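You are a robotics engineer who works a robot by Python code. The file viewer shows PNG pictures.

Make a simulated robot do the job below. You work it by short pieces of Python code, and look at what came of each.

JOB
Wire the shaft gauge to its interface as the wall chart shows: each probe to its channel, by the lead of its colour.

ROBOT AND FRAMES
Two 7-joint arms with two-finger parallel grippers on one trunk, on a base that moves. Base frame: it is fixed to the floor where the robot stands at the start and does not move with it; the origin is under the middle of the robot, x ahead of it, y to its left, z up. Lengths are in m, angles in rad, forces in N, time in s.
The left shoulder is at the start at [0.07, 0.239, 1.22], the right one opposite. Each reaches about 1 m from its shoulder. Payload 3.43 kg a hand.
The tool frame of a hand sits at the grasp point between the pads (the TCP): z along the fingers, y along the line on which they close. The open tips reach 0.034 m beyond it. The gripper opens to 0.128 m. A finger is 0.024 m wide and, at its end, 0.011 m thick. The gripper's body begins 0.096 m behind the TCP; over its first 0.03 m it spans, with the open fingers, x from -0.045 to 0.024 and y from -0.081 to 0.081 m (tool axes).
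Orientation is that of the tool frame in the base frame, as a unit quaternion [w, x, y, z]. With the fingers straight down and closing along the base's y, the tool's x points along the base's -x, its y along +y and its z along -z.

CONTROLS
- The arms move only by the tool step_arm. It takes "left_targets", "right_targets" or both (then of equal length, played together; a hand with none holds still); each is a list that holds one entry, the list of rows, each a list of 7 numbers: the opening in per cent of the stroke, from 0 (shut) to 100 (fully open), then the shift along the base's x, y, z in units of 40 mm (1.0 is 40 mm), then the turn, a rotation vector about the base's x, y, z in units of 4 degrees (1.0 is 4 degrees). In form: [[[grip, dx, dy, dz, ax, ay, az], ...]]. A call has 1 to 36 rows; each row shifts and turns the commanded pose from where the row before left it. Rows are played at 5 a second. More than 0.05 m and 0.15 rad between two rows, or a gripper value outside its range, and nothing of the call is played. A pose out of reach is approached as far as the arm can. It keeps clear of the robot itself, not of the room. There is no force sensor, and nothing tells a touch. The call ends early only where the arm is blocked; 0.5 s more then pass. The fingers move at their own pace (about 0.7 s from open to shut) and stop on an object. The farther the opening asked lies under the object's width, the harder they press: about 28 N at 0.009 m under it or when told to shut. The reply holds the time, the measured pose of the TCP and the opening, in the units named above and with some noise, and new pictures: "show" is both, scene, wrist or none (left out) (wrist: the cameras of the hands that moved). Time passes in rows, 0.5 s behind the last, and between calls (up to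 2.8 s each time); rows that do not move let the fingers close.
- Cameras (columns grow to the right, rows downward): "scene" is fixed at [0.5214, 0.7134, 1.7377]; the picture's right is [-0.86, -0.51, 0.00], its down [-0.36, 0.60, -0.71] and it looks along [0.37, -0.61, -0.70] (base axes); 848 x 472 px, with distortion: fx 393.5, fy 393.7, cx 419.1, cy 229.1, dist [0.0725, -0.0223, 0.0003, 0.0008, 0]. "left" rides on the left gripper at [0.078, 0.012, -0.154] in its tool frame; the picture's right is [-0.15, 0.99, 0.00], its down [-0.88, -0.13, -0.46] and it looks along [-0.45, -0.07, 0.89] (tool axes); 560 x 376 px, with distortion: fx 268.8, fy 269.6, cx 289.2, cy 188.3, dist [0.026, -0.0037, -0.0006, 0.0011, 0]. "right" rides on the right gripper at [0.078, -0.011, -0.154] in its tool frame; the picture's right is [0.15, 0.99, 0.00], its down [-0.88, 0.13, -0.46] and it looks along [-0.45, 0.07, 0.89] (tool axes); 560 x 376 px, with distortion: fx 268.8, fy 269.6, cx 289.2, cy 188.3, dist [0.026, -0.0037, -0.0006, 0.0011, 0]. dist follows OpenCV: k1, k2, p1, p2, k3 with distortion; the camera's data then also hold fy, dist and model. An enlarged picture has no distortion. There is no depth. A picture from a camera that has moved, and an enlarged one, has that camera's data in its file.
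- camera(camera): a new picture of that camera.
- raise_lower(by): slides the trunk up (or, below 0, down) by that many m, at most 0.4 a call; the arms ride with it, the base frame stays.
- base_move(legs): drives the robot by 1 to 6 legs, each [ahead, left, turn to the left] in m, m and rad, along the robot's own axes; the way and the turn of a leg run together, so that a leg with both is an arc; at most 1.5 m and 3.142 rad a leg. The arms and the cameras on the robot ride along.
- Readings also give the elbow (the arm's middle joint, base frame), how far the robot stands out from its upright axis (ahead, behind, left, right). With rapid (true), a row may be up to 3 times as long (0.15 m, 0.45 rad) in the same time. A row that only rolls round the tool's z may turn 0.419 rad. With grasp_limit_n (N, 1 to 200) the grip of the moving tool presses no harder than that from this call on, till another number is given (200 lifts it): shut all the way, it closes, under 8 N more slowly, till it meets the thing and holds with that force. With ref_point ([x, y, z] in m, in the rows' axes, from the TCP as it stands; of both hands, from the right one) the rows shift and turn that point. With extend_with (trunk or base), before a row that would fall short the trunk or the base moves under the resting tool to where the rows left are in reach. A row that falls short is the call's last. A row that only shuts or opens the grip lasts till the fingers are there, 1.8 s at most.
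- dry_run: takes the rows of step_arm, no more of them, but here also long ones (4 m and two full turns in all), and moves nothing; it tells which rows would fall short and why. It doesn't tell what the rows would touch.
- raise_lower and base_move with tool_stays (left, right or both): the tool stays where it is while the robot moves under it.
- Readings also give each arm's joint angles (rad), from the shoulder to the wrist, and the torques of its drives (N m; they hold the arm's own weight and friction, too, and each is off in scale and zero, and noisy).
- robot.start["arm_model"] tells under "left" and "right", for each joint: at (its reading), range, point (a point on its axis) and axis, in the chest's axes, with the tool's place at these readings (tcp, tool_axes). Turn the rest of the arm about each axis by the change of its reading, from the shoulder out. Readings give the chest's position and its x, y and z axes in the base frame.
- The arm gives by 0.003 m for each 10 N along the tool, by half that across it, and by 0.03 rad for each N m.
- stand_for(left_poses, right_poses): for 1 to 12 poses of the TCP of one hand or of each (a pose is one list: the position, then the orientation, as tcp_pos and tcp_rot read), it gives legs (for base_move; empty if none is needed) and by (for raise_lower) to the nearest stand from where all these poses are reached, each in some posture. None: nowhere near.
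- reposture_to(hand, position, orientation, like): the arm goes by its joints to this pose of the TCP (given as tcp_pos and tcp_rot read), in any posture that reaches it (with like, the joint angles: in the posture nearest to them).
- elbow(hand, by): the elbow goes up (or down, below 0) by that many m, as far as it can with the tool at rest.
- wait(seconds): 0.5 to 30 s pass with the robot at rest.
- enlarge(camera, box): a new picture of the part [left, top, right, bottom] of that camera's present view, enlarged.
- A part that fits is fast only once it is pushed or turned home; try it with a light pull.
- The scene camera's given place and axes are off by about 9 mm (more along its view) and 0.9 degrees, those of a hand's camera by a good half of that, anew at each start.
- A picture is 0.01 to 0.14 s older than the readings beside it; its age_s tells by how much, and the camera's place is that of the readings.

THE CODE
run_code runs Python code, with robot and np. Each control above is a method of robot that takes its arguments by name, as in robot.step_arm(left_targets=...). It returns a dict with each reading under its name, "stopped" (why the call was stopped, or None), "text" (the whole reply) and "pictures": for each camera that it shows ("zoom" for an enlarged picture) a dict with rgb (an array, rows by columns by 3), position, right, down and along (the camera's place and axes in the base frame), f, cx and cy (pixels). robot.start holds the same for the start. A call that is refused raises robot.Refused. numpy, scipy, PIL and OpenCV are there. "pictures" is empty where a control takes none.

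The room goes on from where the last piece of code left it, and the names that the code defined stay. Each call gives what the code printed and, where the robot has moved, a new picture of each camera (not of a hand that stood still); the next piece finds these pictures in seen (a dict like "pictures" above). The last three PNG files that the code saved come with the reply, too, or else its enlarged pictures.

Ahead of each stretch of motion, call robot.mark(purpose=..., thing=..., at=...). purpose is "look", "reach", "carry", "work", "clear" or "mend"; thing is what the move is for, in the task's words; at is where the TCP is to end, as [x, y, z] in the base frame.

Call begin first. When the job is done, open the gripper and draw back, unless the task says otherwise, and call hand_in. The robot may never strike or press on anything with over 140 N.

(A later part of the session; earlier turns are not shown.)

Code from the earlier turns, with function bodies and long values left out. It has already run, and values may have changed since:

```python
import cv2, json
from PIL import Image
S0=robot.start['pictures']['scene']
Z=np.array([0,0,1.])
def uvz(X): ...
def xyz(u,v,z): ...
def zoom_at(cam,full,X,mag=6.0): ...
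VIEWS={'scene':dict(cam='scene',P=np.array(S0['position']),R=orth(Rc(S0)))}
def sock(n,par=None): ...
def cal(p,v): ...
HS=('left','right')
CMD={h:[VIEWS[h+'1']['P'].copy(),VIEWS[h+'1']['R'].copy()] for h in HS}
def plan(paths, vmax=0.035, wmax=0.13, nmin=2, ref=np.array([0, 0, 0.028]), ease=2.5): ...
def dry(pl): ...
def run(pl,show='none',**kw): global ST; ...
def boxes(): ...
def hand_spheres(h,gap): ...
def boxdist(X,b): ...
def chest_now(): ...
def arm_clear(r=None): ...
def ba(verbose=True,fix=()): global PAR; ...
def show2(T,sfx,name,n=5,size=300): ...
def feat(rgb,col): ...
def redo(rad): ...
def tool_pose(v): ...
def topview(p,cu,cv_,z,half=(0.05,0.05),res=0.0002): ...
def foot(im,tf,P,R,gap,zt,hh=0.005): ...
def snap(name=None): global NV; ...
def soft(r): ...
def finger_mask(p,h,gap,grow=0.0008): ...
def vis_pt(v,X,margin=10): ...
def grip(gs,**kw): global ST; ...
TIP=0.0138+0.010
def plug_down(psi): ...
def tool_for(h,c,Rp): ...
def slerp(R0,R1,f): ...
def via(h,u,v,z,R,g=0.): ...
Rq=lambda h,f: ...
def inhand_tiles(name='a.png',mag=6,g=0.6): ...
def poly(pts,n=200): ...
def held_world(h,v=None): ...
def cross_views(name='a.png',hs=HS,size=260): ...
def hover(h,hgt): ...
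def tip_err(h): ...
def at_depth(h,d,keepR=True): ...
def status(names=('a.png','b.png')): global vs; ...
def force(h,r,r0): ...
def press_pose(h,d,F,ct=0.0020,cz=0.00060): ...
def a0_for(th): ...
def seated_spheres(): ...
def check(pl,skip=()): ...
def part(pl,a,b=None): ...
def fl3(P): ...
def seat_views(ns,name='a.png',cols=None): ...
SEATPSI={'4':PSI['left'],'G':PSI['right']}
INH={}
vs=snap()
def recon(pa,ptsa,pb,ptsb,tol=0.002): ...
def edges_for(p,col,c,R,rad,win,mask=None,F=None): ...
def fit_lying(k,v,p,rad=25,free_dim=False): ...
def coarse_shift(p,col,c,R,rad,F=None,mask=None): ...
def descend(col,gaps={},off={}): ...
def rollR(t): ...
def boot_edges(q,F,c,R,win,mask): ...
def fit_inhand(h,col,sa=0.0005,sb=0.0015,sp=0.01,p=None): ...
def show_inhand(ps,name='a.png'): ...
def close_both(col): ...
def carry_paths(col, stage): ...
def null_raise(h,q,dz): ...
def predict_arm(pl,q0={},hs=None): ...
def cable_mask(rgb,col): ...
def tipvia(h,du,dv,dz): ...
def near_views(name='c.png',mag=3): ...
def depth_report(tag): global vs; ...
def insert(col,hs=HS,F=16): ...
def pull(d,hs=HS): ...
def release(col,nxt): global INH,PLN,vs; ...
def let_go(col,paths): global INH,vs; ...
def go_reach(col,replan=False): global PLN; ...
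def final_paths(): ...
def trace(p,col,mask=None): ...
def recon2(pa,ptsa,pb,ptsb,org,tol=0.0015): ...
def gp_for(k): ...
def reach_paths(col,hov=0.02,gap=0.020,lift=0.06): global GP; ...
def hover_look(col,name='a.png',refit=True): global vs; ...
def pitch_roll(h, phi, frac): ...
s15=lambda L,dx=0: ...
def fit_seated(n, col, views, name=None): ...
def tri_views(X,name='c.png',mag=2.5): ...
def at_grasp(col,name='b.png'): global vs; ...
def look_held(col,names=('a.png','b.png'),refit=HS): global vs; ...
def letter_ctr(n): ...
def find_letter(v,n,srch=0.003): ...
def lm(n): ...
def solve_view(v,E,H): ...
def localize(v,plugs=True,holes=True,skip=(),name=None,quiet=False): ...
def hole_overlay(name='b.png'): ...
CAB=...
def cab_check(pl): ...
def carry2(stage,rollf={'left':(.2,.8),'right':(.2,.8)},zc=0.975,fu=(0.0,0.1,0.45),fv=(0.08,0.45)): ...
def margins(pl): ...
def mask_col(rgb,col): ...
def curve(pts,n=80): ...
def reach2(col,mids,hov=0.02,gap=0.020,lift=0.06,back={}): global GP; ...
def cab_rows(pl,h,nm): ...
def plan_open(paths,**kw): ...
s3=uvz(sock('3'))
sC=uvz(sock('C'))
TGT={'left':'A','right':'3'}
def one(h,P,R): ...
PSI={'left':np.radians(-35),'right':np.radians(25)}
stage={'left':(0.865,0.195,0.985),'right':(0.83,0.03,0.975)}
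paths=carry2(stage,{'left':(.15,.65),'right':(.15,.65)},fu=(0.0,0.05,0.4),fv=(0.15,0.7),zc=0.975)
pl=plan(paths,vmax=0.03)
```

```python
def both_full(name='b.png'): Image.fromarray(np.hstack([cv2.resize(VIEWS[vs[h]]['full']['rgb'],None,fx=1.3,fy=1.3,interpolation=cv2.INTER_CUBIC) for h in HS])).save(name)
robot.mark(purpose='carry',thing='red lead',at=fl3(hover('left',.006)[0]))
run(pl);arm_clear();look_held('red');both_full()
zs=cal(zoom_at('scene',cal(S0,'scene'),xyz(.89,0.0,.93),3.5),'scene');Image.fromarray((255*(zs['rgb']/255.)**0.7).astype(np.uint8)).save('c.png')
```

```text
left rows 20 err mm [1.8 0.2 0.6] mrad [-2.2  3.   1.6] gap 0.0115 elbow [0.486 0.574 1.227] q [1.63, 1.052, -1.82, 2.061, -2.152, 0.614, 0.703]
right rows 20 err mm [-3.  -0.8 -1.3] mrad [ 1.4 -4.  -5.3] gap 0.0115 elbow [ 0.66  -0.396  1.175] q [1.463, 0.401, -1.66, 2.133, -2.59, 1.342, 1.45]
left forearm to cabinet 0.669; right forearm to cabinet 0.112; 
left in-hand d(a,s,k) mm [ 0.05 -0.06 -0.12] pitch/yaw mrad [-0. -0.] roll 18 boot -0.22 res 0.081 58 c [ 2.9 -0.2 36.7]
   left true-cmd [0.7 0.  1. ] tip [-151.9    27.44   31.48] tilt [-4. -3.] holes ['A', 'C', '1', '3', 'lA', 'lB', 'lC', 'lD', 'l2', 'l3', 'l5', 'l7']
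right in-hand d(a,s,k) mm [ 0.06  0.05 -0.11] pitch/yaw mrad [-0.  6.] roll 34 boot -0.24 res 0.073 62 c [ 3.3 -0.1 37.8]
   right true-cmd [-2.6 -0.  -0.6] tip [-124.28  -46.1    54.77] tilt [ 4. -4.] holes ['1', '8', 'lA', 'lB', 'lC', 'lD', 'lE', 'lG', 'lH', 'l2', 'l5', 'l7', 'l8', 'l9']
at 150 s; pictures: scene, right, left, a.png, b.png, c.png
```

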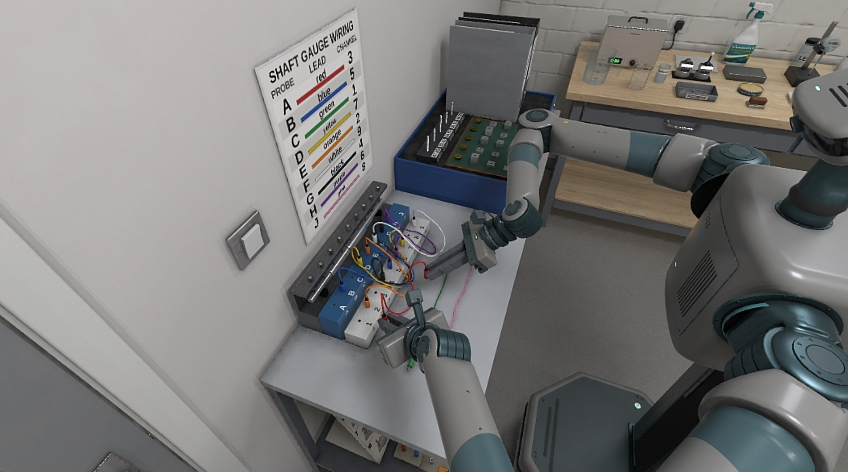

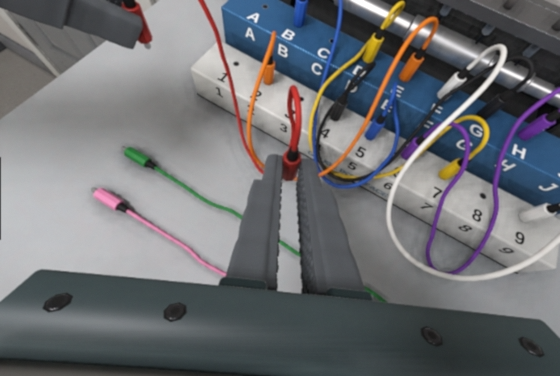

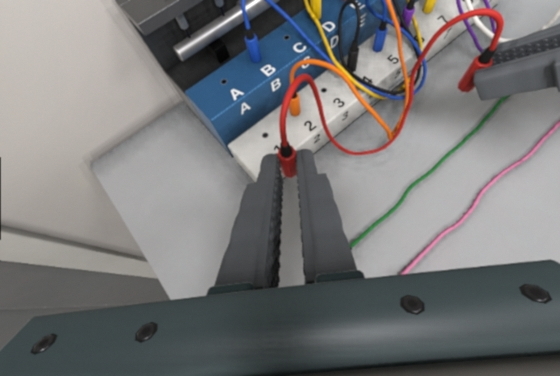

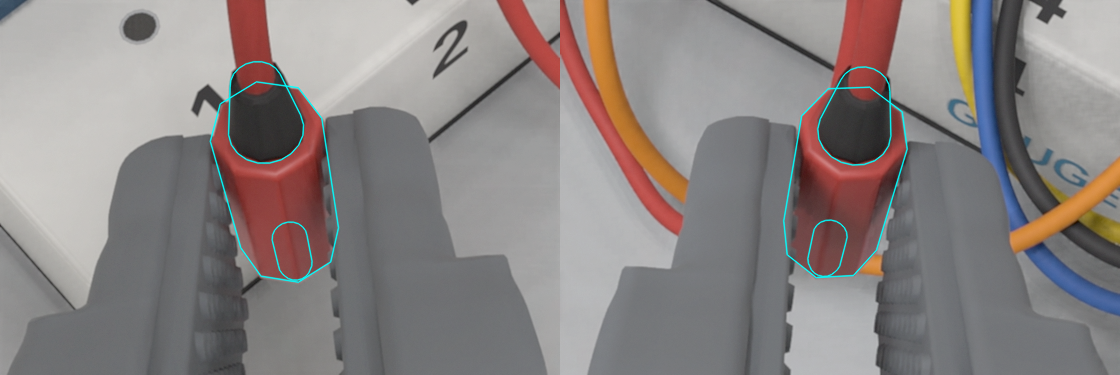

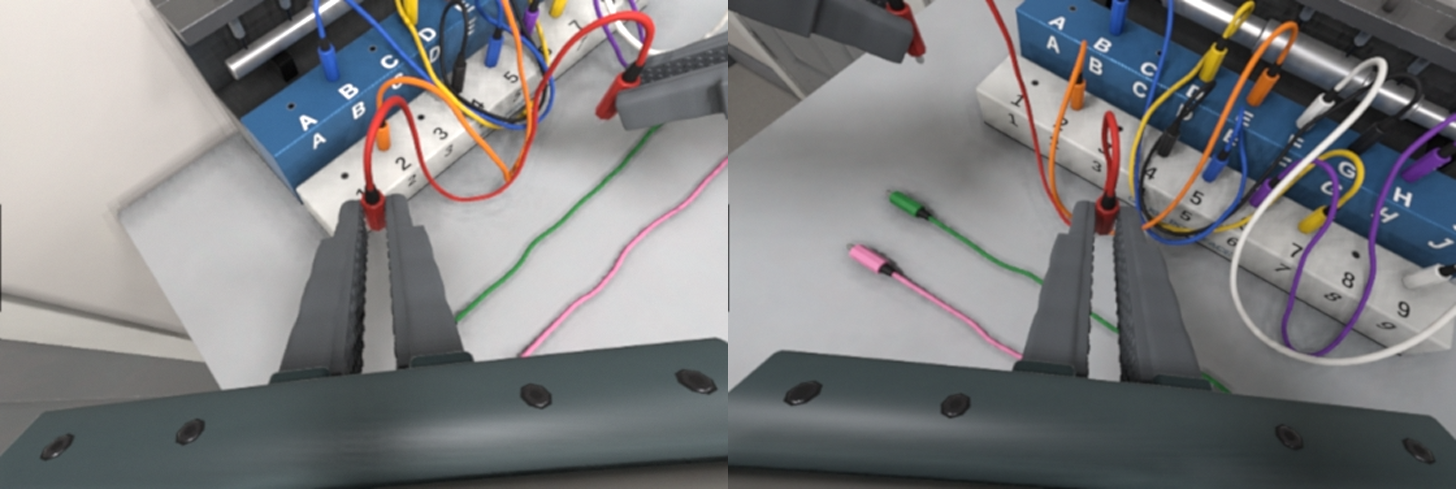

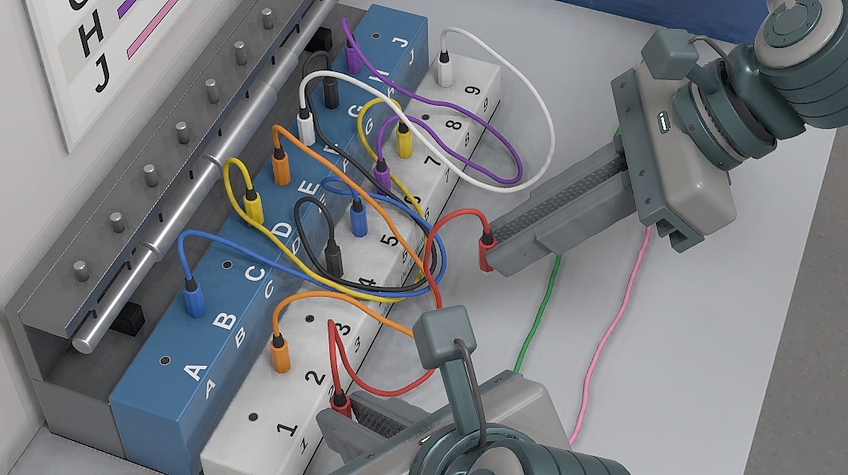

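```python
fl,fr=[cal(VIEWS[vs[h]]['full'],vs[h]) for h in HS]
L=[tuple(np.round(np.array(p)/1.3-.115,1)) for p in [(368,140),(380,110),(396,100),(410,118),(420,160),(440,190),(465,200),(495,192),(517,172),(532,130),(540,90),(560,52),(595,27),(630,15),(650,25),(647,48)]]
Rr_=[tuple((np.array(p)-[728,0])/1.3-.115) for p in [(990,0),(1010,60),(1030,120),(1045,185),(1065,225),(1090,240),(1108,225),(1108,190),(1105,140),(1110,113),(1114,150),(1110,195)]]
Sc=[(340,395),(334,360),(331,322),(338,340),(350,372),(375,390),(400,392),(430,375),(442,340),(440,305),(430,275),(430,245),(445,220),(467,211),(483,218),(488,232)]
import io,contextlib
print('L-R');recon2(fl,L,fr,Rr_,np.zeros(3),tol=.003)
print('L-S');recon2(fl,L,zs,Sc,np.zeros(3),tol=.003)
```

```text
L-R
   (np.float64(283.0), np.float64(107.6)) [[911.0, 163.0, 977.0], [1000.0, 108.0, 848.0], [1004.0, 105.0, 842.0]]
   (np.float64(292.2), np.float64(84.5)) []
   (np.float64(304.5), np.float64(76.8)) []
   (np.float64(315.3), np.float64(90.7)) [[892.0, 145.0, 997.0], [953.0, 89.0, 904.0], [956.0, 86.0, 900.0]]
   (np.float64(323.0), np.float64(123.0)) [[893.0, 134.0, 945.0], [946.0, 81.0, 840.0], [955.0, 72.0, 823.0]]
   (np.float64(338.3), np.float64(146.0)) [[884.0, 118.0, 898.0], [933.0, 56.0, 765.0]]
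   (np.float64(357.6), np.float64(153.7)) [[869.0, 100.0, 877.0], [896.0, 54.0, 785.0]]
   (np.float64(380.7), np.float64(147.6)) [[853.0, 83.0, 889.0], [866.0, 52.0, 837.0]]
   (np.float64(397.6), np.float64(132.2)) [[844.0, 81.0, 927.0], [859.0, 42.0, 870.0]]
   (np.float64(409.1), np.float64(99.9)) [[845.0, 88.0, 978.0], [864.0, 39.0, 920.0], [865.0, 43.0, 927.0]]
   (np.float64(415.3), np.float64(69.1)) [[847.0, 96.0, 1013.0], [866.0, 52.0, 969.0], [868.0, 45.0, 962.0]]
   (np.float64(430.7), np.float64(39.9)) [[844.0, 99.0, 1038.0], [864.0, 53.0, 999.0], [865.0, 49.0, 996.0]]
   (np.float64(457.6), np.float64(20.7)) [[837.0, 94.0, 1050.0], [853.0, 48.0, 1017.0], [854.0, 46.0, 1016.0]]
   (np.float64(484.5), np.float64(11.4)) [[830.0, 86.0, 1054.0], [842.0, 44.0, 1026.0], [843.0, 41.0, 1024.0]]
   (np.float64(499.9), np.float64(19.1)) [[824.0, 77.0, 1048.0], [832.0, 40.0, 1023.0], [834.0, 35.0, 1020.0]]
   (np.float64(497.6), np.float64(36.8)) [[821.0, 71.0, 1036.0], [828.0, 35.0, 1010.0], [829.0, 30.0, 1007.0]]
L-S
   (np.float64(283.0), np.float64(107.6)) [[871.0, 188.0, 1036.0], [861.0, 194.0, 1050.0], [774.0, 248.0, 1175.0]]
   (np.float64(292.2), np.float64(84.5)) [[879.0, 174.0, 1036.0], [872.0, 179.0, 1045.0], [774.0, 250.0, 1174.0]]
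   (np.float64(304.5), np.float64(76.8)) [[888.0, 157.0, 1022.0], [886.0, 159.0, 1026.0], [774.0, 251.0, 1175.0]]
   (np.float64(315.3), np.float64(90.7)) [[901.0, 136.0, 983.0], [893.0, 143.0, 995.0], [773.0, 253.0, 1178.0]]
   (np.float64(323.0), np.float64(123.0)) [[913.0, 114.0, 906.0], [893.0, 133.0, 944.0], [771.0, 256.0, 1188.0]]
   (np.float64(338.3), np.float64(146.0)) [[881.0, 122.0, 905.0], [767.0, 265.0, 1209.0]]
   (np.float64(357.6), np.float64(153.7)) [[868.0, 101.0, 878.0], [756.0, 292.0, 1259.0], [706.0, 377.0, 1430.0]]
   (np.float64(380.7), np.float64(147.6)) [[879.0, 22.0, 785.0], [710.0, 416.0, 1456.0]]
   (np.float64(397.6), np.float64(132.2)) [[692.0, 500.0, 1533.0], [695.0, 489.0, 1517.0], [855.0, 52.0, 885.0]]
   (np.float64(409.1), np.float64(99.9)) [[750.0, 334.0, 1268.0], [864.0, 38.0, 920.0], [1575.0, -1802.0, -1245.0]]
   (np.float64(415.3), np.float64(69.1)) [[763.0, 295.0, 1212.0], [871.0, 37.0, 954.0]]
   (np.float64(430.7), np.float64(39.9)) [[768.0, 285.0, 1196.0], [844.0, 98.0, 1038.0]]
   (np.float64(457.6), np.float64(20.7)) [[771.0, 284.0, 1190.0], [812.0, 166.0, 1103.0], [854.0, 48.0, 1017.0]]
   (np.float64(484.5), np.float64(11.4)) [[773.0, 287.0, 1189.0], [802.0, 185.0, 1121.0], [843.0, 41.0, 1024.0]]
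   (np.float64(499.9), np.float64(19.1)) [[775.0, 290.0, 1191.0], [797.0, 195.0, 1127.0], [833.0, 37.0, 1022.0]]
   (np.float64(497.6), np.float64(36.8)) [[775.0, 296.0, 1198.0], [795.0, 198.0, 1128.0], [829.0, 29.0, 1006.0]]
at 150 s; pictures: none, as the robot has not moved
```

```python
def tv(h,du,dv,dz,psi=None): return (*tool_for(h,sock(TGT[h])+xyz(du,dv,TIP+dz),plug_down(PSI[h] if psi is None else np.radians(psi))),0.)
for h in HS: CMD[h]=list(tool_pose(vs[h]))
PSI['right']=np.radians(30)
fp={'left':[tv('left',-.085,.022,.031),tv('left',-.03,.008,.022),tv('left',-.008,.002,.014)],
    'right':[tv('right',-.07,-.043,.055,33),tv('right',-.028,-.022,.040,33),tv('right',-.010,-.008,.022,31)]}
pl=plan(fp,vmax=0.022,ease=2);check(pl);cab_check(pl);predict_arm(pl);t=dry(pl)['text']
if 'every row' in t:
    run(pl);look_held('red');near_views();both_full()
    zs=cal(zoom_at('scene',cal(S0,'scene'),xyz(.95,0.1,.93),5),'scene');Image.fromarray((255*(zs['rgb']/255.)**0.7).astype(np.uint8)).save('a.png')
```

```text
{'hands': (99, 'row', 9)}
 seated plugs {'r4': (16, 9, 25)}
 cables {'r orange': (16, 'row', 8, 'pt', 7, [0.92, 0.09, 0.96]), 'r blueB': (15, 'row', 9, 'pt', 87, [0.95, 0.05, 0.91]), 'r yellowD': (11, 'row', 9, 'pt', 87, [0.95, 0.06, 0.91])}
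left pred q [ 1.62  0.75 -1.88  1.53 -1.75  0.45  0.32] elbow [0.58  0.491 1.229] min margin 0.47 cab 0.642
right pred q [ 1.45  0.32 -1.68  1.68 -2.48  0.93  1.16] elbow [ 0.668 -0.362  1.167] min margin 0.28 cab 0.106
every row is in reach
left rows 9 err mm [ 0.3  0.7 -3.2] mrad [ 0.9 -4.1  1.7] gap 0.0115 elbow [0.58  0.493 1.231] q [1.644, 0.761, -1.897, 1.559, -1.791, 0.442, 0.361]
right rows 9 err mm [ 2.1  0.4 -1.8] mrad [-0.5 -4.5  8.2] gap 0.0115 elbow [ 0.667 -0.364  1.169] q [1.456, 0.328, -1.684, 1.695, -2.484, 0.937, 1.161]
left in-hand d(a,s,k) mm [0.01 0.04 0.03] pitch/yaw mrad [-3.  2.] roll 18 boot -0.2 res 0.055 58 c [ 2.9 -0.2 36.7]
   left true-cmd [ 0.3  0.2 -1.9] tip [-7.68  2.21 12.21] tilt [0. 2.] holes ['C', 'lB', 'lC', 'lD', 'lE', 'l2', 'l3']
right in-hand d(a,s,k) mm [ 0.04  0.04 -0.02] pitch/yaw mrad [-2.  4.] roll 34 boot -0.21 res 0.063 68 c [ 3.3 -0.  37.8]
   right true-cmd [ 2.  -0.1 -0.6] tip [-7.99 -8.08 21.35] tilt [ 2. -5.] holes ['A', '1', 'lA', 'lB', 'lC', 'lD', 'lE', 'l1', 'l2']
at 153 s; pictures: scene, right, left, c.png, b.png, a.png
```

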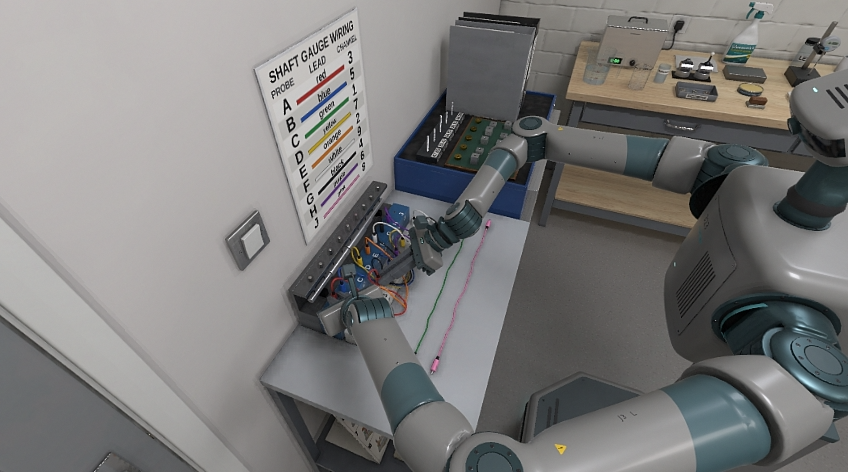

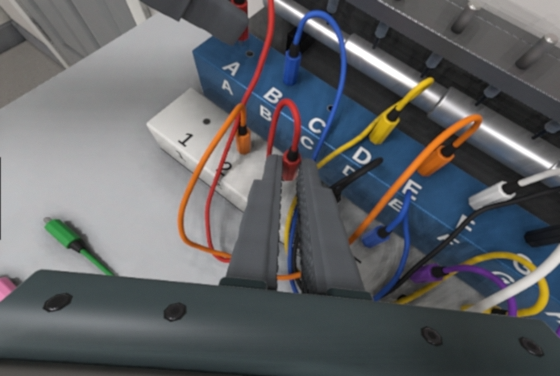

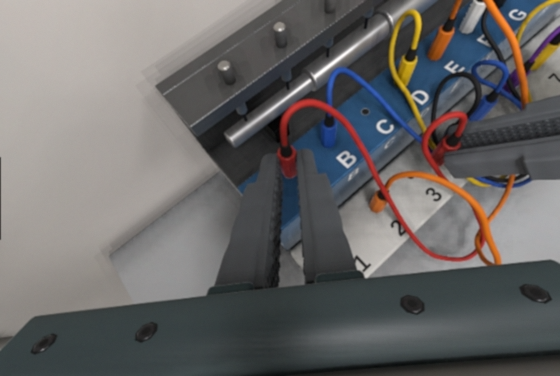

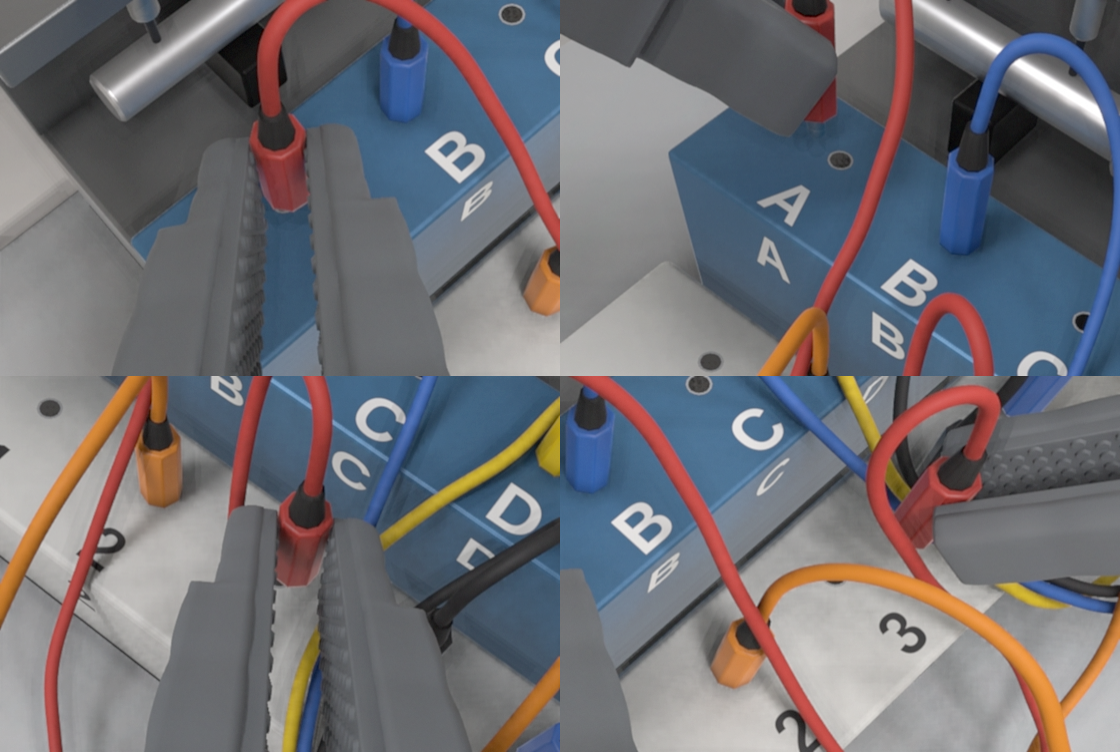

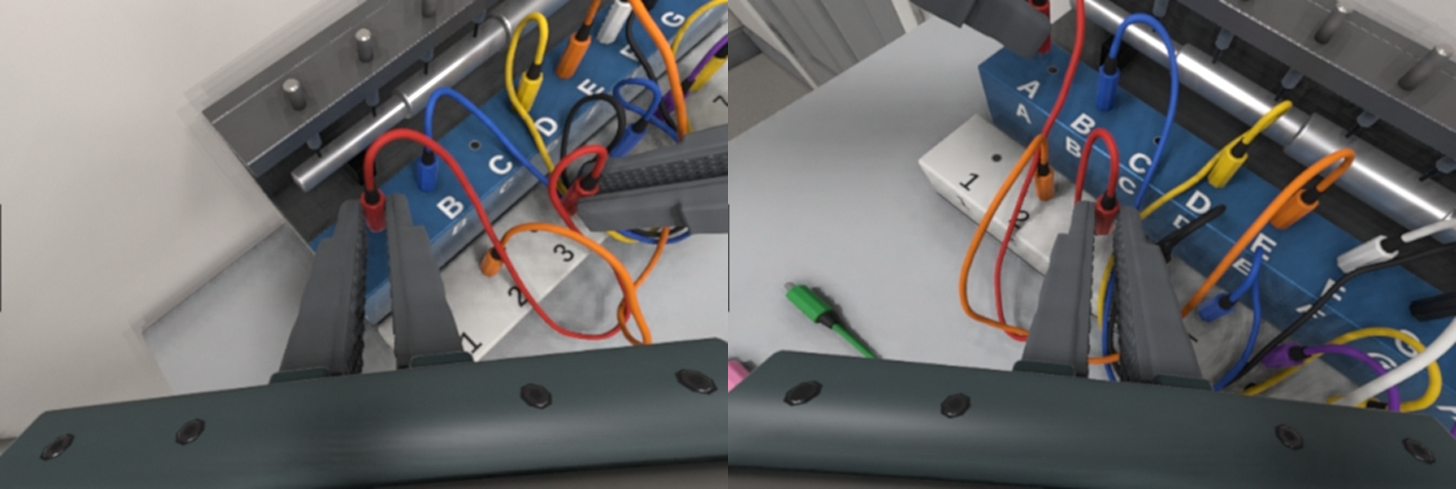

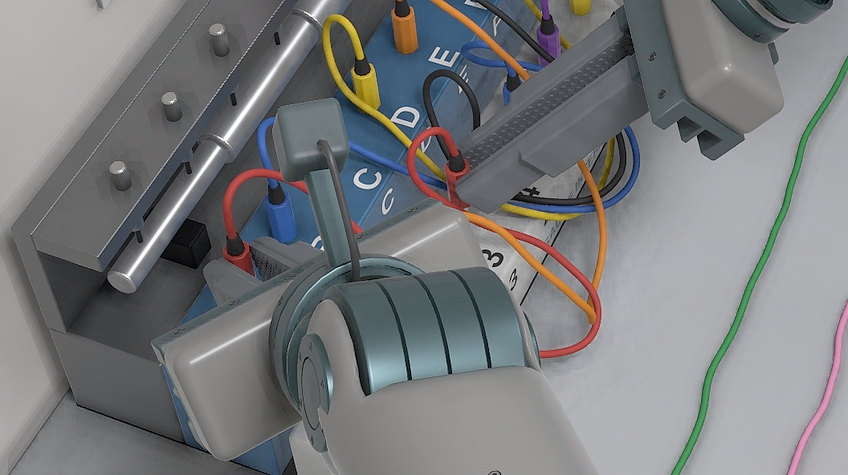

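```python
cR,_=held_world('right');print(uvz(cR).round(4))
X=cR-Z*0.005
fl,fr=[cal(VIEWS[vs[h]]['full'],vs[h]) for h in HS]
zl=cal(zoom_at('left',fl,X,4),vs['left']);zr=cal(zoom_at('right',fr,X,4),vs['right']);zs=cal(zoom_at('scene',cal(S0,'scene'),X,6),'scene')
def sv(p,name,k=1):
    im=(255*(p['rgb']/255.)**0.7).astype(np.uint8)
    if k!=1: im=cv2.resize(im,None,fx=k,fy=k,interpolation=cv2.INTER_CUBIC)
    Image.fromarray(im).save(name)
sv(zl,'a.png',2);sv(zr,'b.png',2);sv(zs,'c.png',1.5)
```

```text
[0.9439 0.068  0.941 ]
at 153 s; pictures: a.png, b.png, c.png
```

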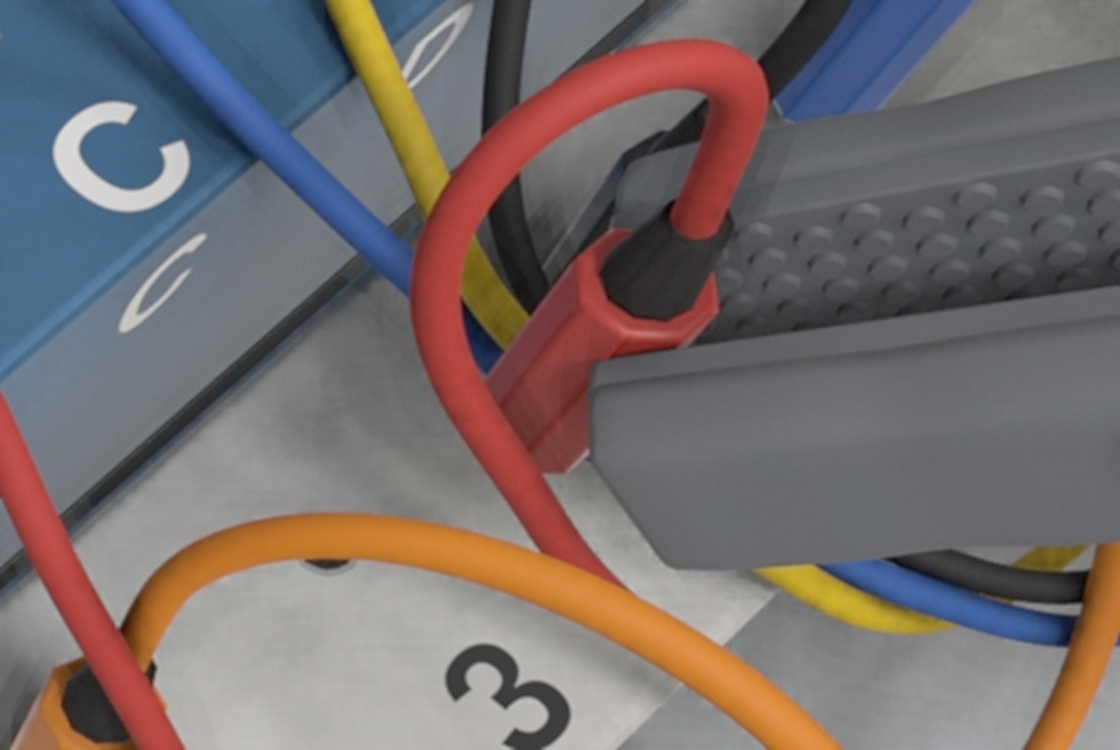

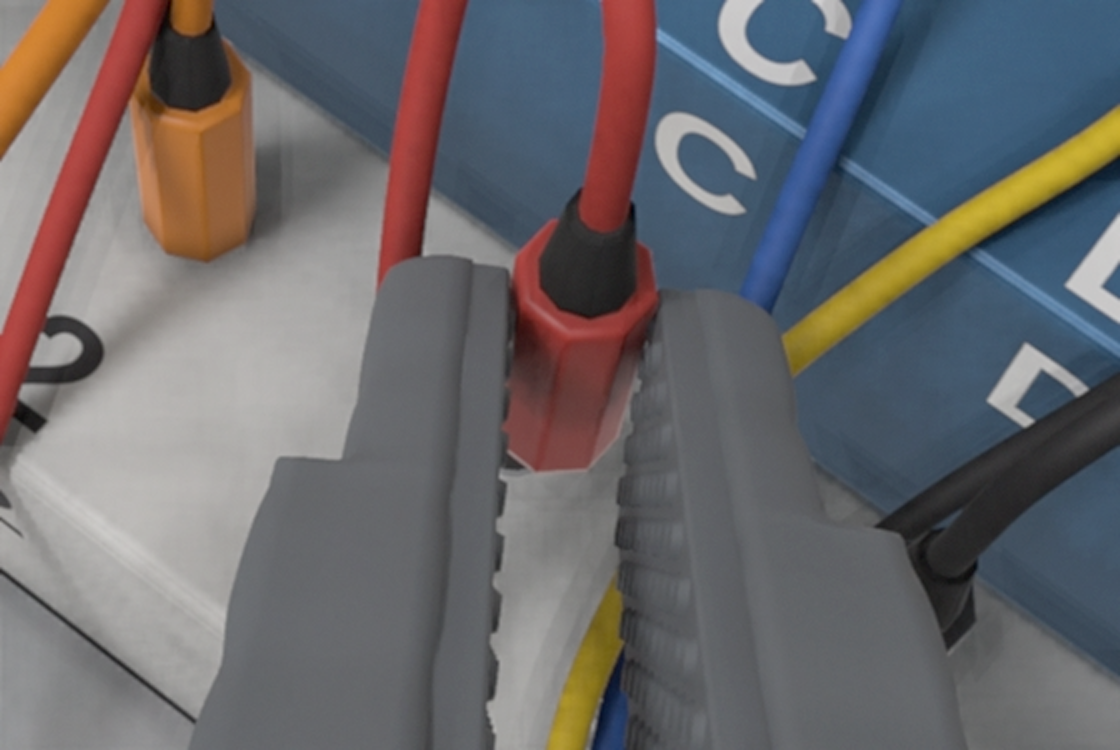

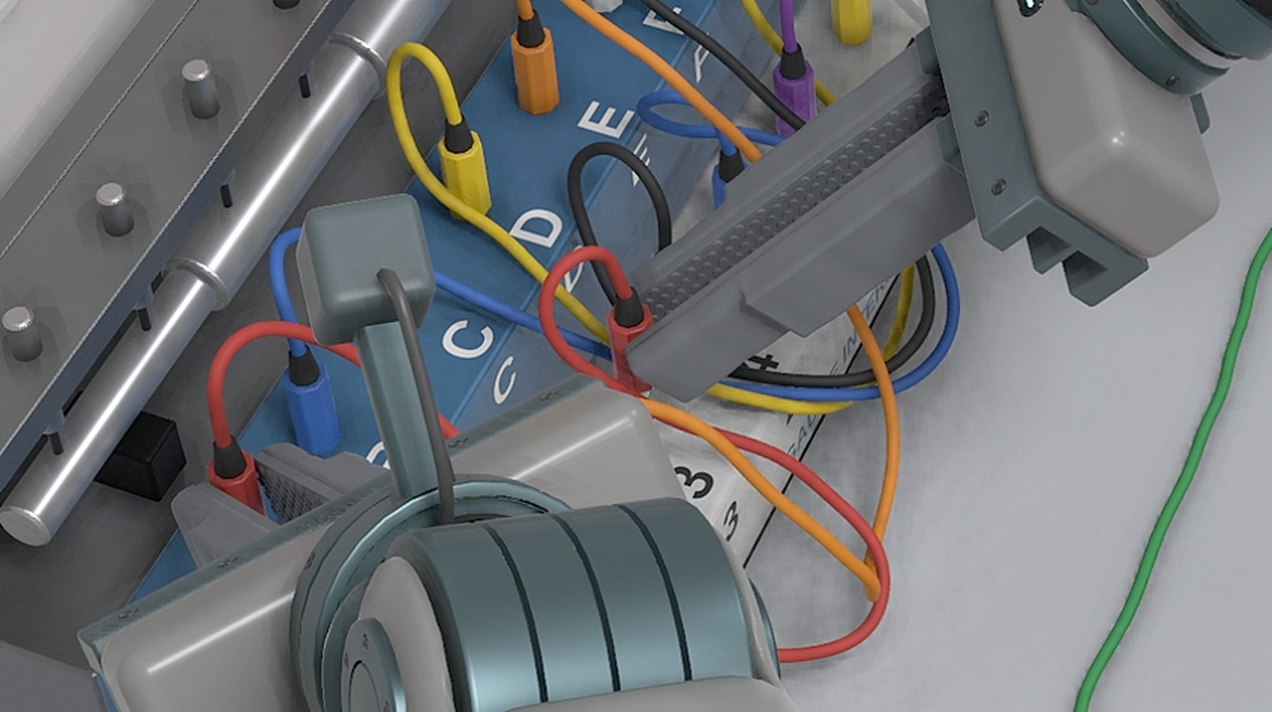

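```python
h2=lambda pts,k:[tuple(np.round((np.array(p,float)+.5)/k-.5,1)) for p in pts]
Lp=h2([(560,105),(490,170),(445,240),(437,310),(460,385),(510,465),(560,540),(595,580)],2)
print('L-R');recon2(zl,Lp[:5],zr,h2([(442,0),(425,90),(410,180),(400,260),(395,300)],2),cR,tol=.002)
print('L-S');recon2(zl,Lp,zs,h2([(595,252),(565,262),(546,300),(555,340),(580,365),(620,388),(660,408),(725,437),(790,465),(850,515),(880,565)],1.5),cR,tol=.002)
print('plug rel socket',(uvz(cR-sock('3'))*1000).round(1))
```

```text
L-R
   (np.float64(279.8), np.float64(52.2)) []
   (np.float64(244.8), np.float64(84.8)) []
   (np.float64(222.2), np.float64(119.8)) []
   (np.float64(218.2), np.float64(154.8)) []
   (np.float64(229.8), np.float64(192.2)) [[5.0, 22.0, 15.0]]
L-S
   (np.float64(279.8), np.float64(52.2)) [[12.0, 17.0, 45.0]]
   (np.float64(244.8), np.float64(84.8)) [[13.0, 22.0, 40.0]]
   (np.float64(222.2), np.float64(119.8)) [[13.0, 23.0, 32.0]]
   (np.float64(218.2), np.float64(154.8)) [[9.0, 25.0, 27.0]]
   (np.float64(229.8), np.float64(192.2)) [[4.0, 24.0, 18.0]]
   (np.float64(254.8), np.float64(232.2)) [[-2.0, 15.0, 1.0]]
   (np.float64(279.8), np.float64(269.8)) [[-10.0, -12.0, -46.0]]
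   (np.float64(297.2), np.float64(289.8)) [[-15.0, -27.0, -70.0], [-15.0, -55.0, -114.0]]
plug rel socket [-8.  -8.  45.2]
at 153 s; pictures: none, as the robot has not moved
```

```python
for h in HS: CMD[h]=list(tool_pose(vs[h]))
pl=plan({'left':[tv('left',-.002,0,.008),tv('left',0,0,.005)],'right':[tv('right',-.002,-.002,.012),tv('right',0,0,.005)]},vmax=0.008,ease=1.5);check(pl)
R_hover=run(pl);look_held('red');near_views();both_full()
```

```text
{'l blue': (np.float64(19.8), 'row', 5, 'pt', 1), 'hands': (89, 'row', 5)}
 seated plugs {'r4': (14, 0, 25)}
left rows 5 err mm [-0.1 -0.7 -0.1] mrad [1.  1.  1.5] gap 0.0115 elbow [0.589 0.488 1.231] q [1.628, 0.742, -1.895, 1.527, -1.775, 0.433, 0.34]
right rows 5 err mm [-2.4  1.8  1.8] mrad [ 2.1 -2.7 -1.8] gap 0.0115 elbow [ 0.668 -0.351  1.157] q [1.435, 0.295, -1.696, 1.651, -2.524, 0.934, 1.203]
left in-hand d(a,s,k) mm [-0.    0.   -0.07] pitch/yaw mrad [-2. -1.] roll 18 boot -0.15 res 0.052 58 c [ 2.9 -0.2 36.8]
   left true-cmd [-0.6 -1.1  0.6] tip [-0.6  -1.03  5.6 ] tilt [-1.  4.] holes ['C', 'lB', 'lC', 'lD', 'lE', 'l2']
right in-hand d(a,s,k) mm [ 0.04  0.09 -0.05] pitch/yaw mrad [-0.  6.] roll 36 boot -0.2 res 0.1 65 c [ 3.3  0.1 37.9]
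   right true-cmd [-1.3  0.4  1.2] tip [-1.04  0.28  6.22] tilt [ 5. -2.] holes ['A', '1', 'lA', 'lB', 'lC', 'lD', 'l1', 'l2']
at 154 s; pictures: scene, right, left, a.png, c.png, b.png
```

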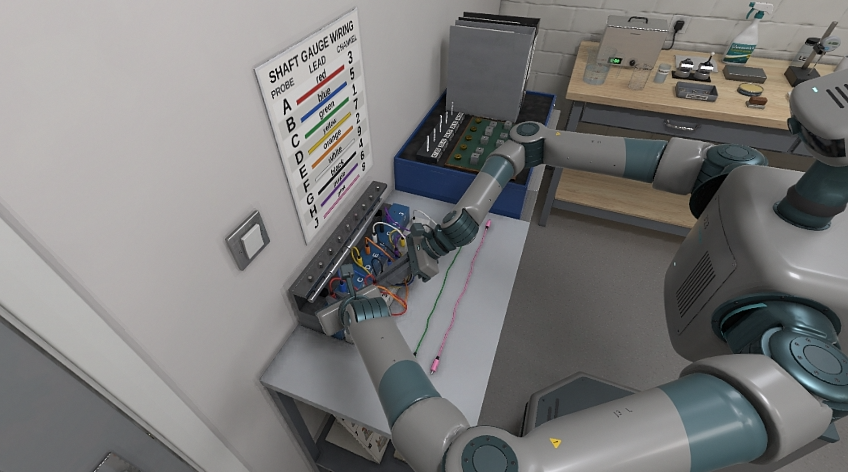

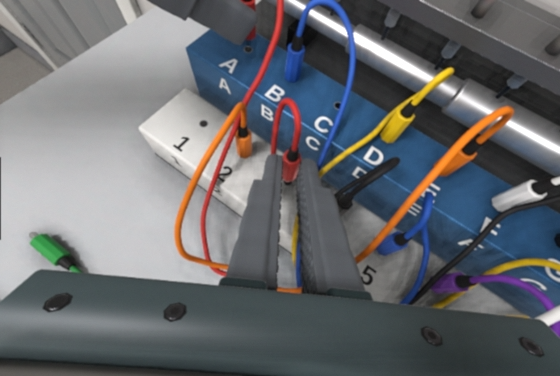

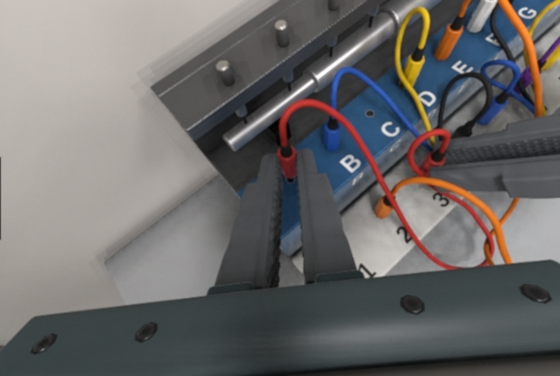

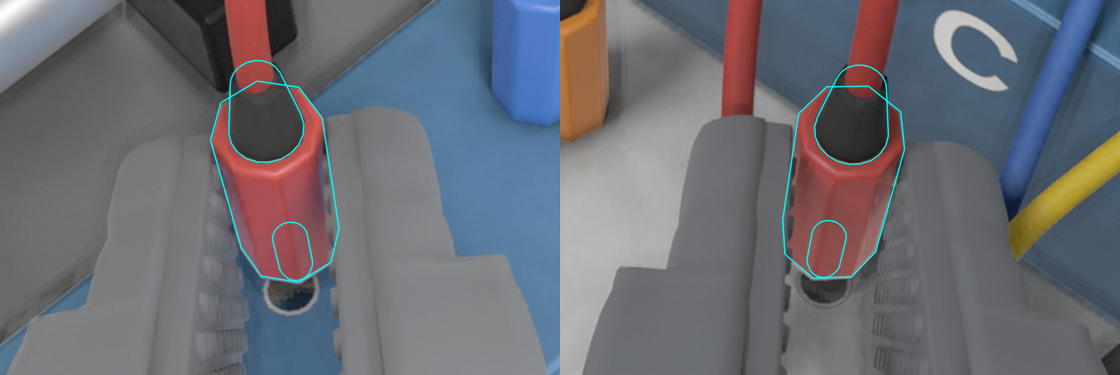

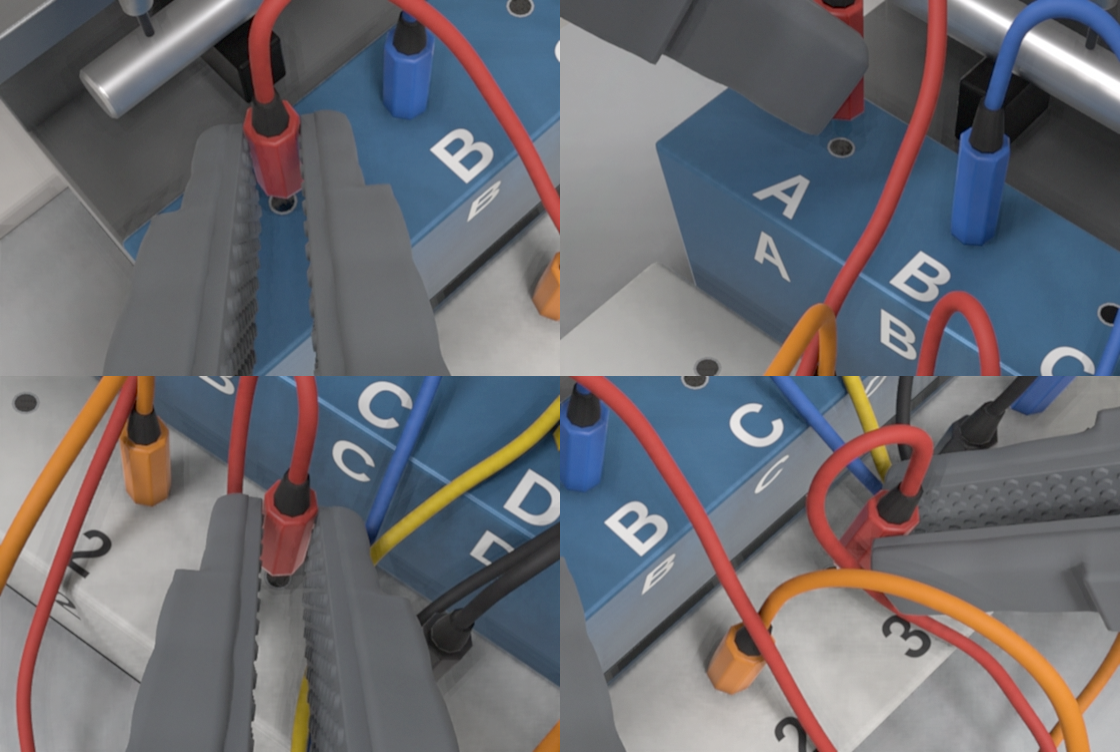

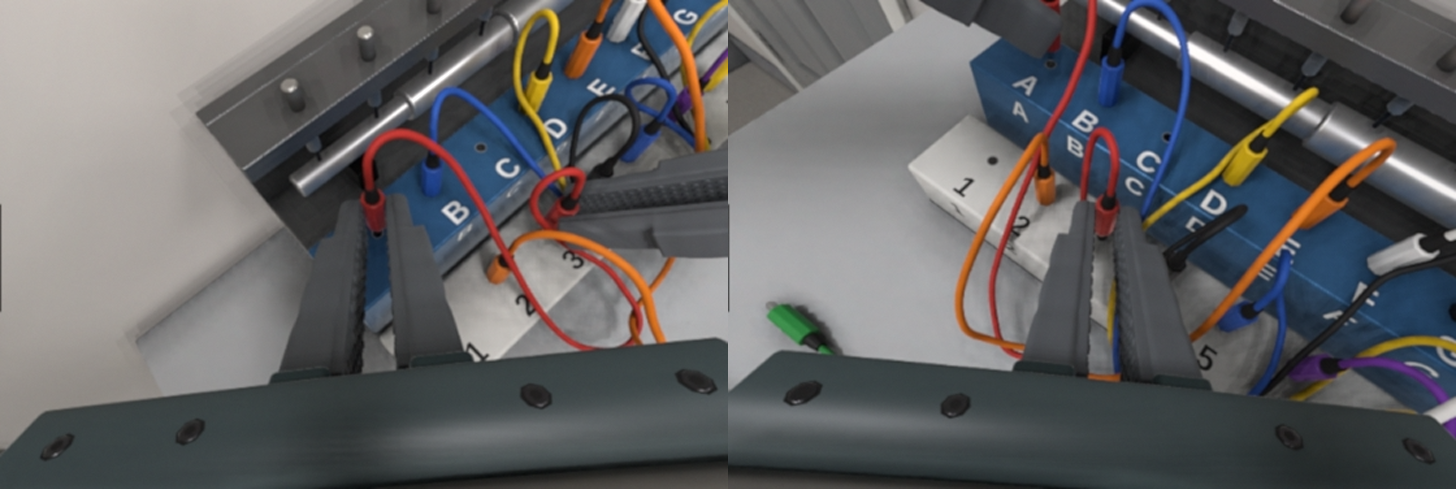

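```python
d=insert('red',F=18)
if all(9.3<x<11.2 for x in d.values()): pull(d)
SEATPSI.update({TGT[h]:PSI[h] for h in HS});seat_views(list(TGT.values()));near_views()
```

```text
left rows 7 err mm [-1.  -0.1 10.2] mrad [ -8.1 -19.6   0.7] gap 0.0115 elbow [0.589 0.482 1.216] q [1.6, 0.724, -1.894, 1.487, -1.744, 0.426, 0.298]
right rows 7 err mm [-1.5  1.  11.2] mrad [  8.1 -27.   -1. ] gap 0.0115 elbow [ 0.671 -0.344  1.148] q [1.41, 0.281, -1.7, 1.606, -2.519, 0.916, 1.178]
pressed left give [-0.6  0.7 10.3] tip [ 0.21  0.15 -9.89] tilt [-12.   8.] nH 6 Fz 13.4
pressed right give [-0.9 -0.3 10.5] tip [ 0.45 -0.23 -9.57] tilt [ -5. -14.] nH 7 Fz 17.0
left rows 4 err mm [ 0.4 -0.5 -2.3] mrad [2.1 8.2 0. ] gap 0.0115 elbow [0.583 0.484 1.217] q [1.599, 0.742, -1.887, 1.515, -1.784, 0.414, 0.328]
right rows 4 err mm [-0.   1.8 -1.2] mrad [-9.   4.3 -1.8] gap 0.0115 elbow [ 0.666 -0.351  1.144] q [1.405, 0.293, -1.691, 1.632, -2.539, 0.923, 1.19]
pulled  left give [ 0.5  0.3 -1.8] tip [ 0.08  0.32 -9.49] tilt [-1. -3.] nH 5 Fz -1.0
pulled  right give [ 0.8  0.2 -2. ] tip [ 0.48 -0.18 -9.45] tilt [ 0. -4.] nH 7 Fz 1.1
at 157 s; pictures: scene, right, left, a.png, c.png
```

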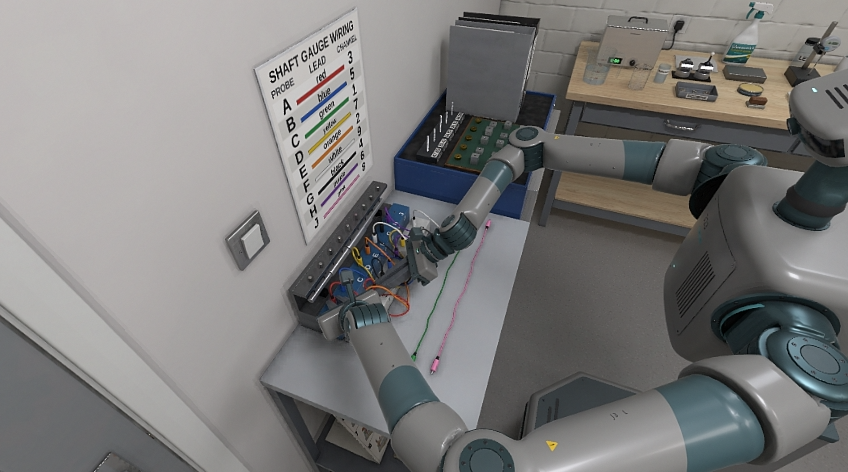

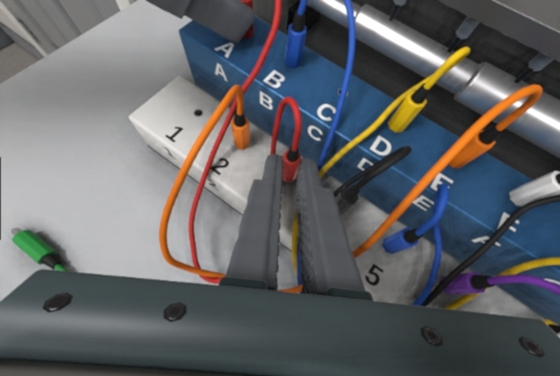

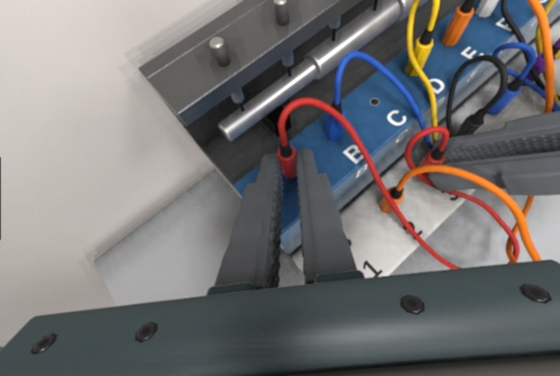

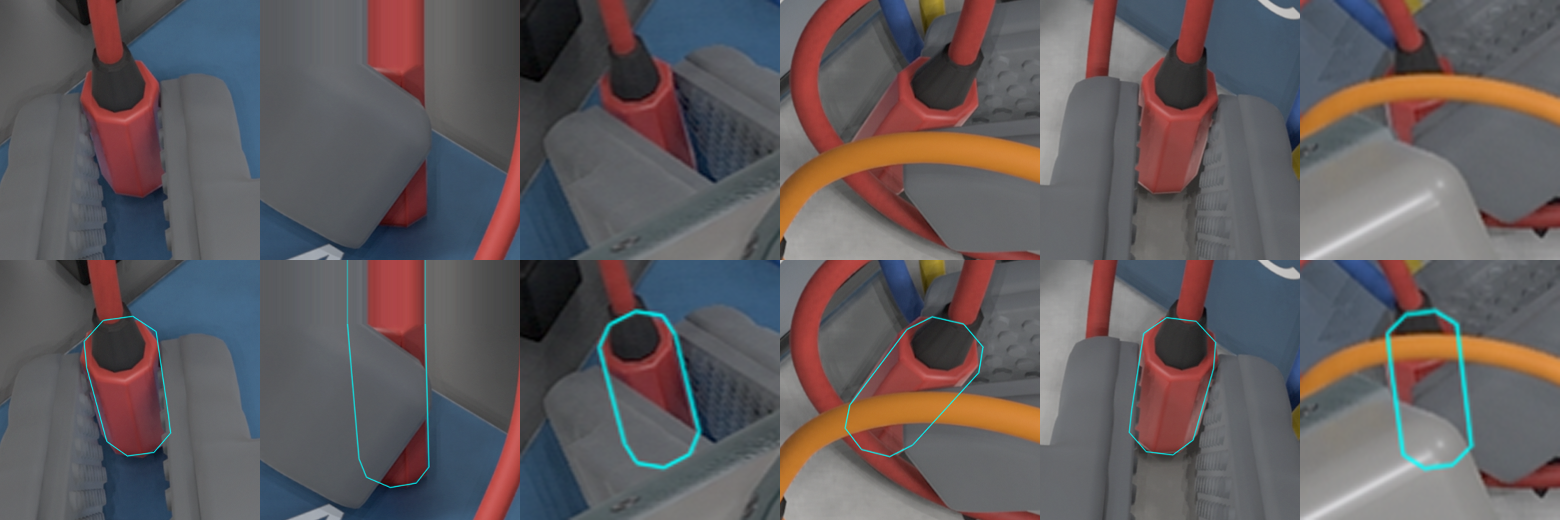

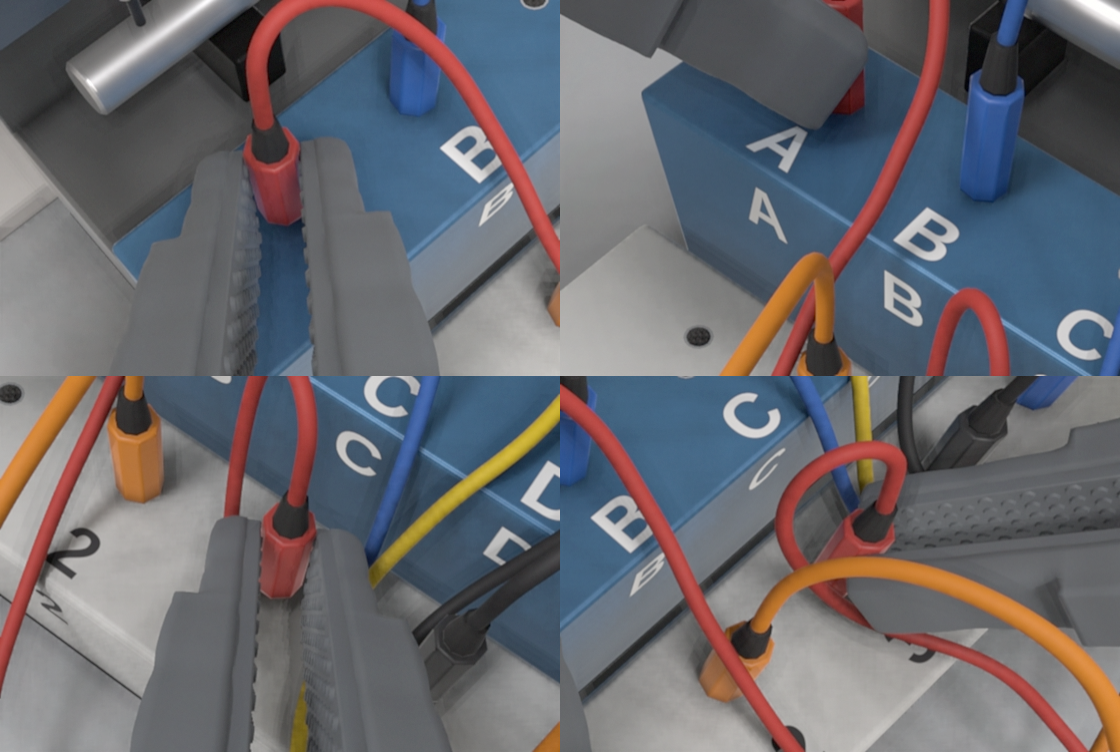

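```python
for n,c in (('A','red'),('3','red'),('B','blue'),('2','orange'),('D','yellow')):
    for vv in ([vs['left'],vs['right'],'scene'],[vs['left']],[vs['right']]):
        try: fit_seated(n,c,vv)
        except Exception as e: print(n,vv,'fail',e)
```

```text
A red gap under body -0.31 +- 0.10 mm off [0.17 0.19] tilt deg [-0.   0.5] res 0.08 [('left61', 36), ('right61', 51), ('scene', 17)]
A red gap under body -0.41 +- 0.49 mm off [0.06 0.14] tilt deg [-0.3  0.8] res 0.03 [('left61', 38)]
A red gap under body 0.05 +- 0.27 mm off [ 0. -0.] tilt deg [0.5 0.2] res 0.02 [('right61', 51)]
3 red gap under body -0.09 +- 0.13 mm off [ 0.33 -0.11] tilt deg [-0.4  0.7] res 0.09 [('left61', 60), ('right61', 36)]
3 red gap under body 0.12 +- 0.93 mm off [0.26 0.09] tilt deg [-0.3  0.8] res 0.11 [('left61', 61)]
3 red gap under body 0.60 +- 0.51 mm off [ 0.1  -0.23] tilt deg [-0.3  0.2] res 0.06 [('right61', 38)]
B blue gap under body -0.25 +- 0.09 mm off [0.26 0.16] tilt deg [0.4 0.1] res 0.13 [('left61', 83), ('right61', 137), ('scene', 24)]
B blue gap under body -0.07 +- 0.37 mm off [0.07 0.08] tilt deg [-0.3  0.3] res 0.12 [('left61', 91)]
B blue gap under body 0.16 +- 0.24 mm off [-0.07  0.  ] tilt deg [ 0.6 -0.2] res 0.1 [('right61', 139)]
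2 orange gap under body -0.44 +- 0.11 mm off [ 0.1  -0.08] tilt deg [0.6 0.1] res 0.11 [('left61', 80), ('right61', 114)]
2 orange gap under body 0.12 +- 0.55 mm off [-0.02  0.1 ] tilt deg [-0.2  0.1] res 0.09 [('left61', 83)]
2 orange gap under body 0.03 +- 0.37 mm off [ 0.03 -0.2 ] tilt deg [ 1.1 -0.3] res 0.08 [('right61', 112)]
D yellow gap under body -0.26 +- 0.07 mm off [-0.02  0.01] tilt deg [0.6 0.7] res 0.09 [('left61', 112), ('right61', 143), ('scene', 28)]
D yellow gap under body -0.02 +- 0.24 mm off [-0.03  0.03] tilt deg [-0.9  0.1] res 0.05 [('left61', 113)]
D yellow gap under body 0.12 +- 0.25 mm off [-0.13  0.01] tilt deg [ 0.6 -1.5] res 0.08 [('right61', 146)]
at 157 s; pictures: 2025_zoom.png, 2026_zoom.png, 2027_zoom.png
```

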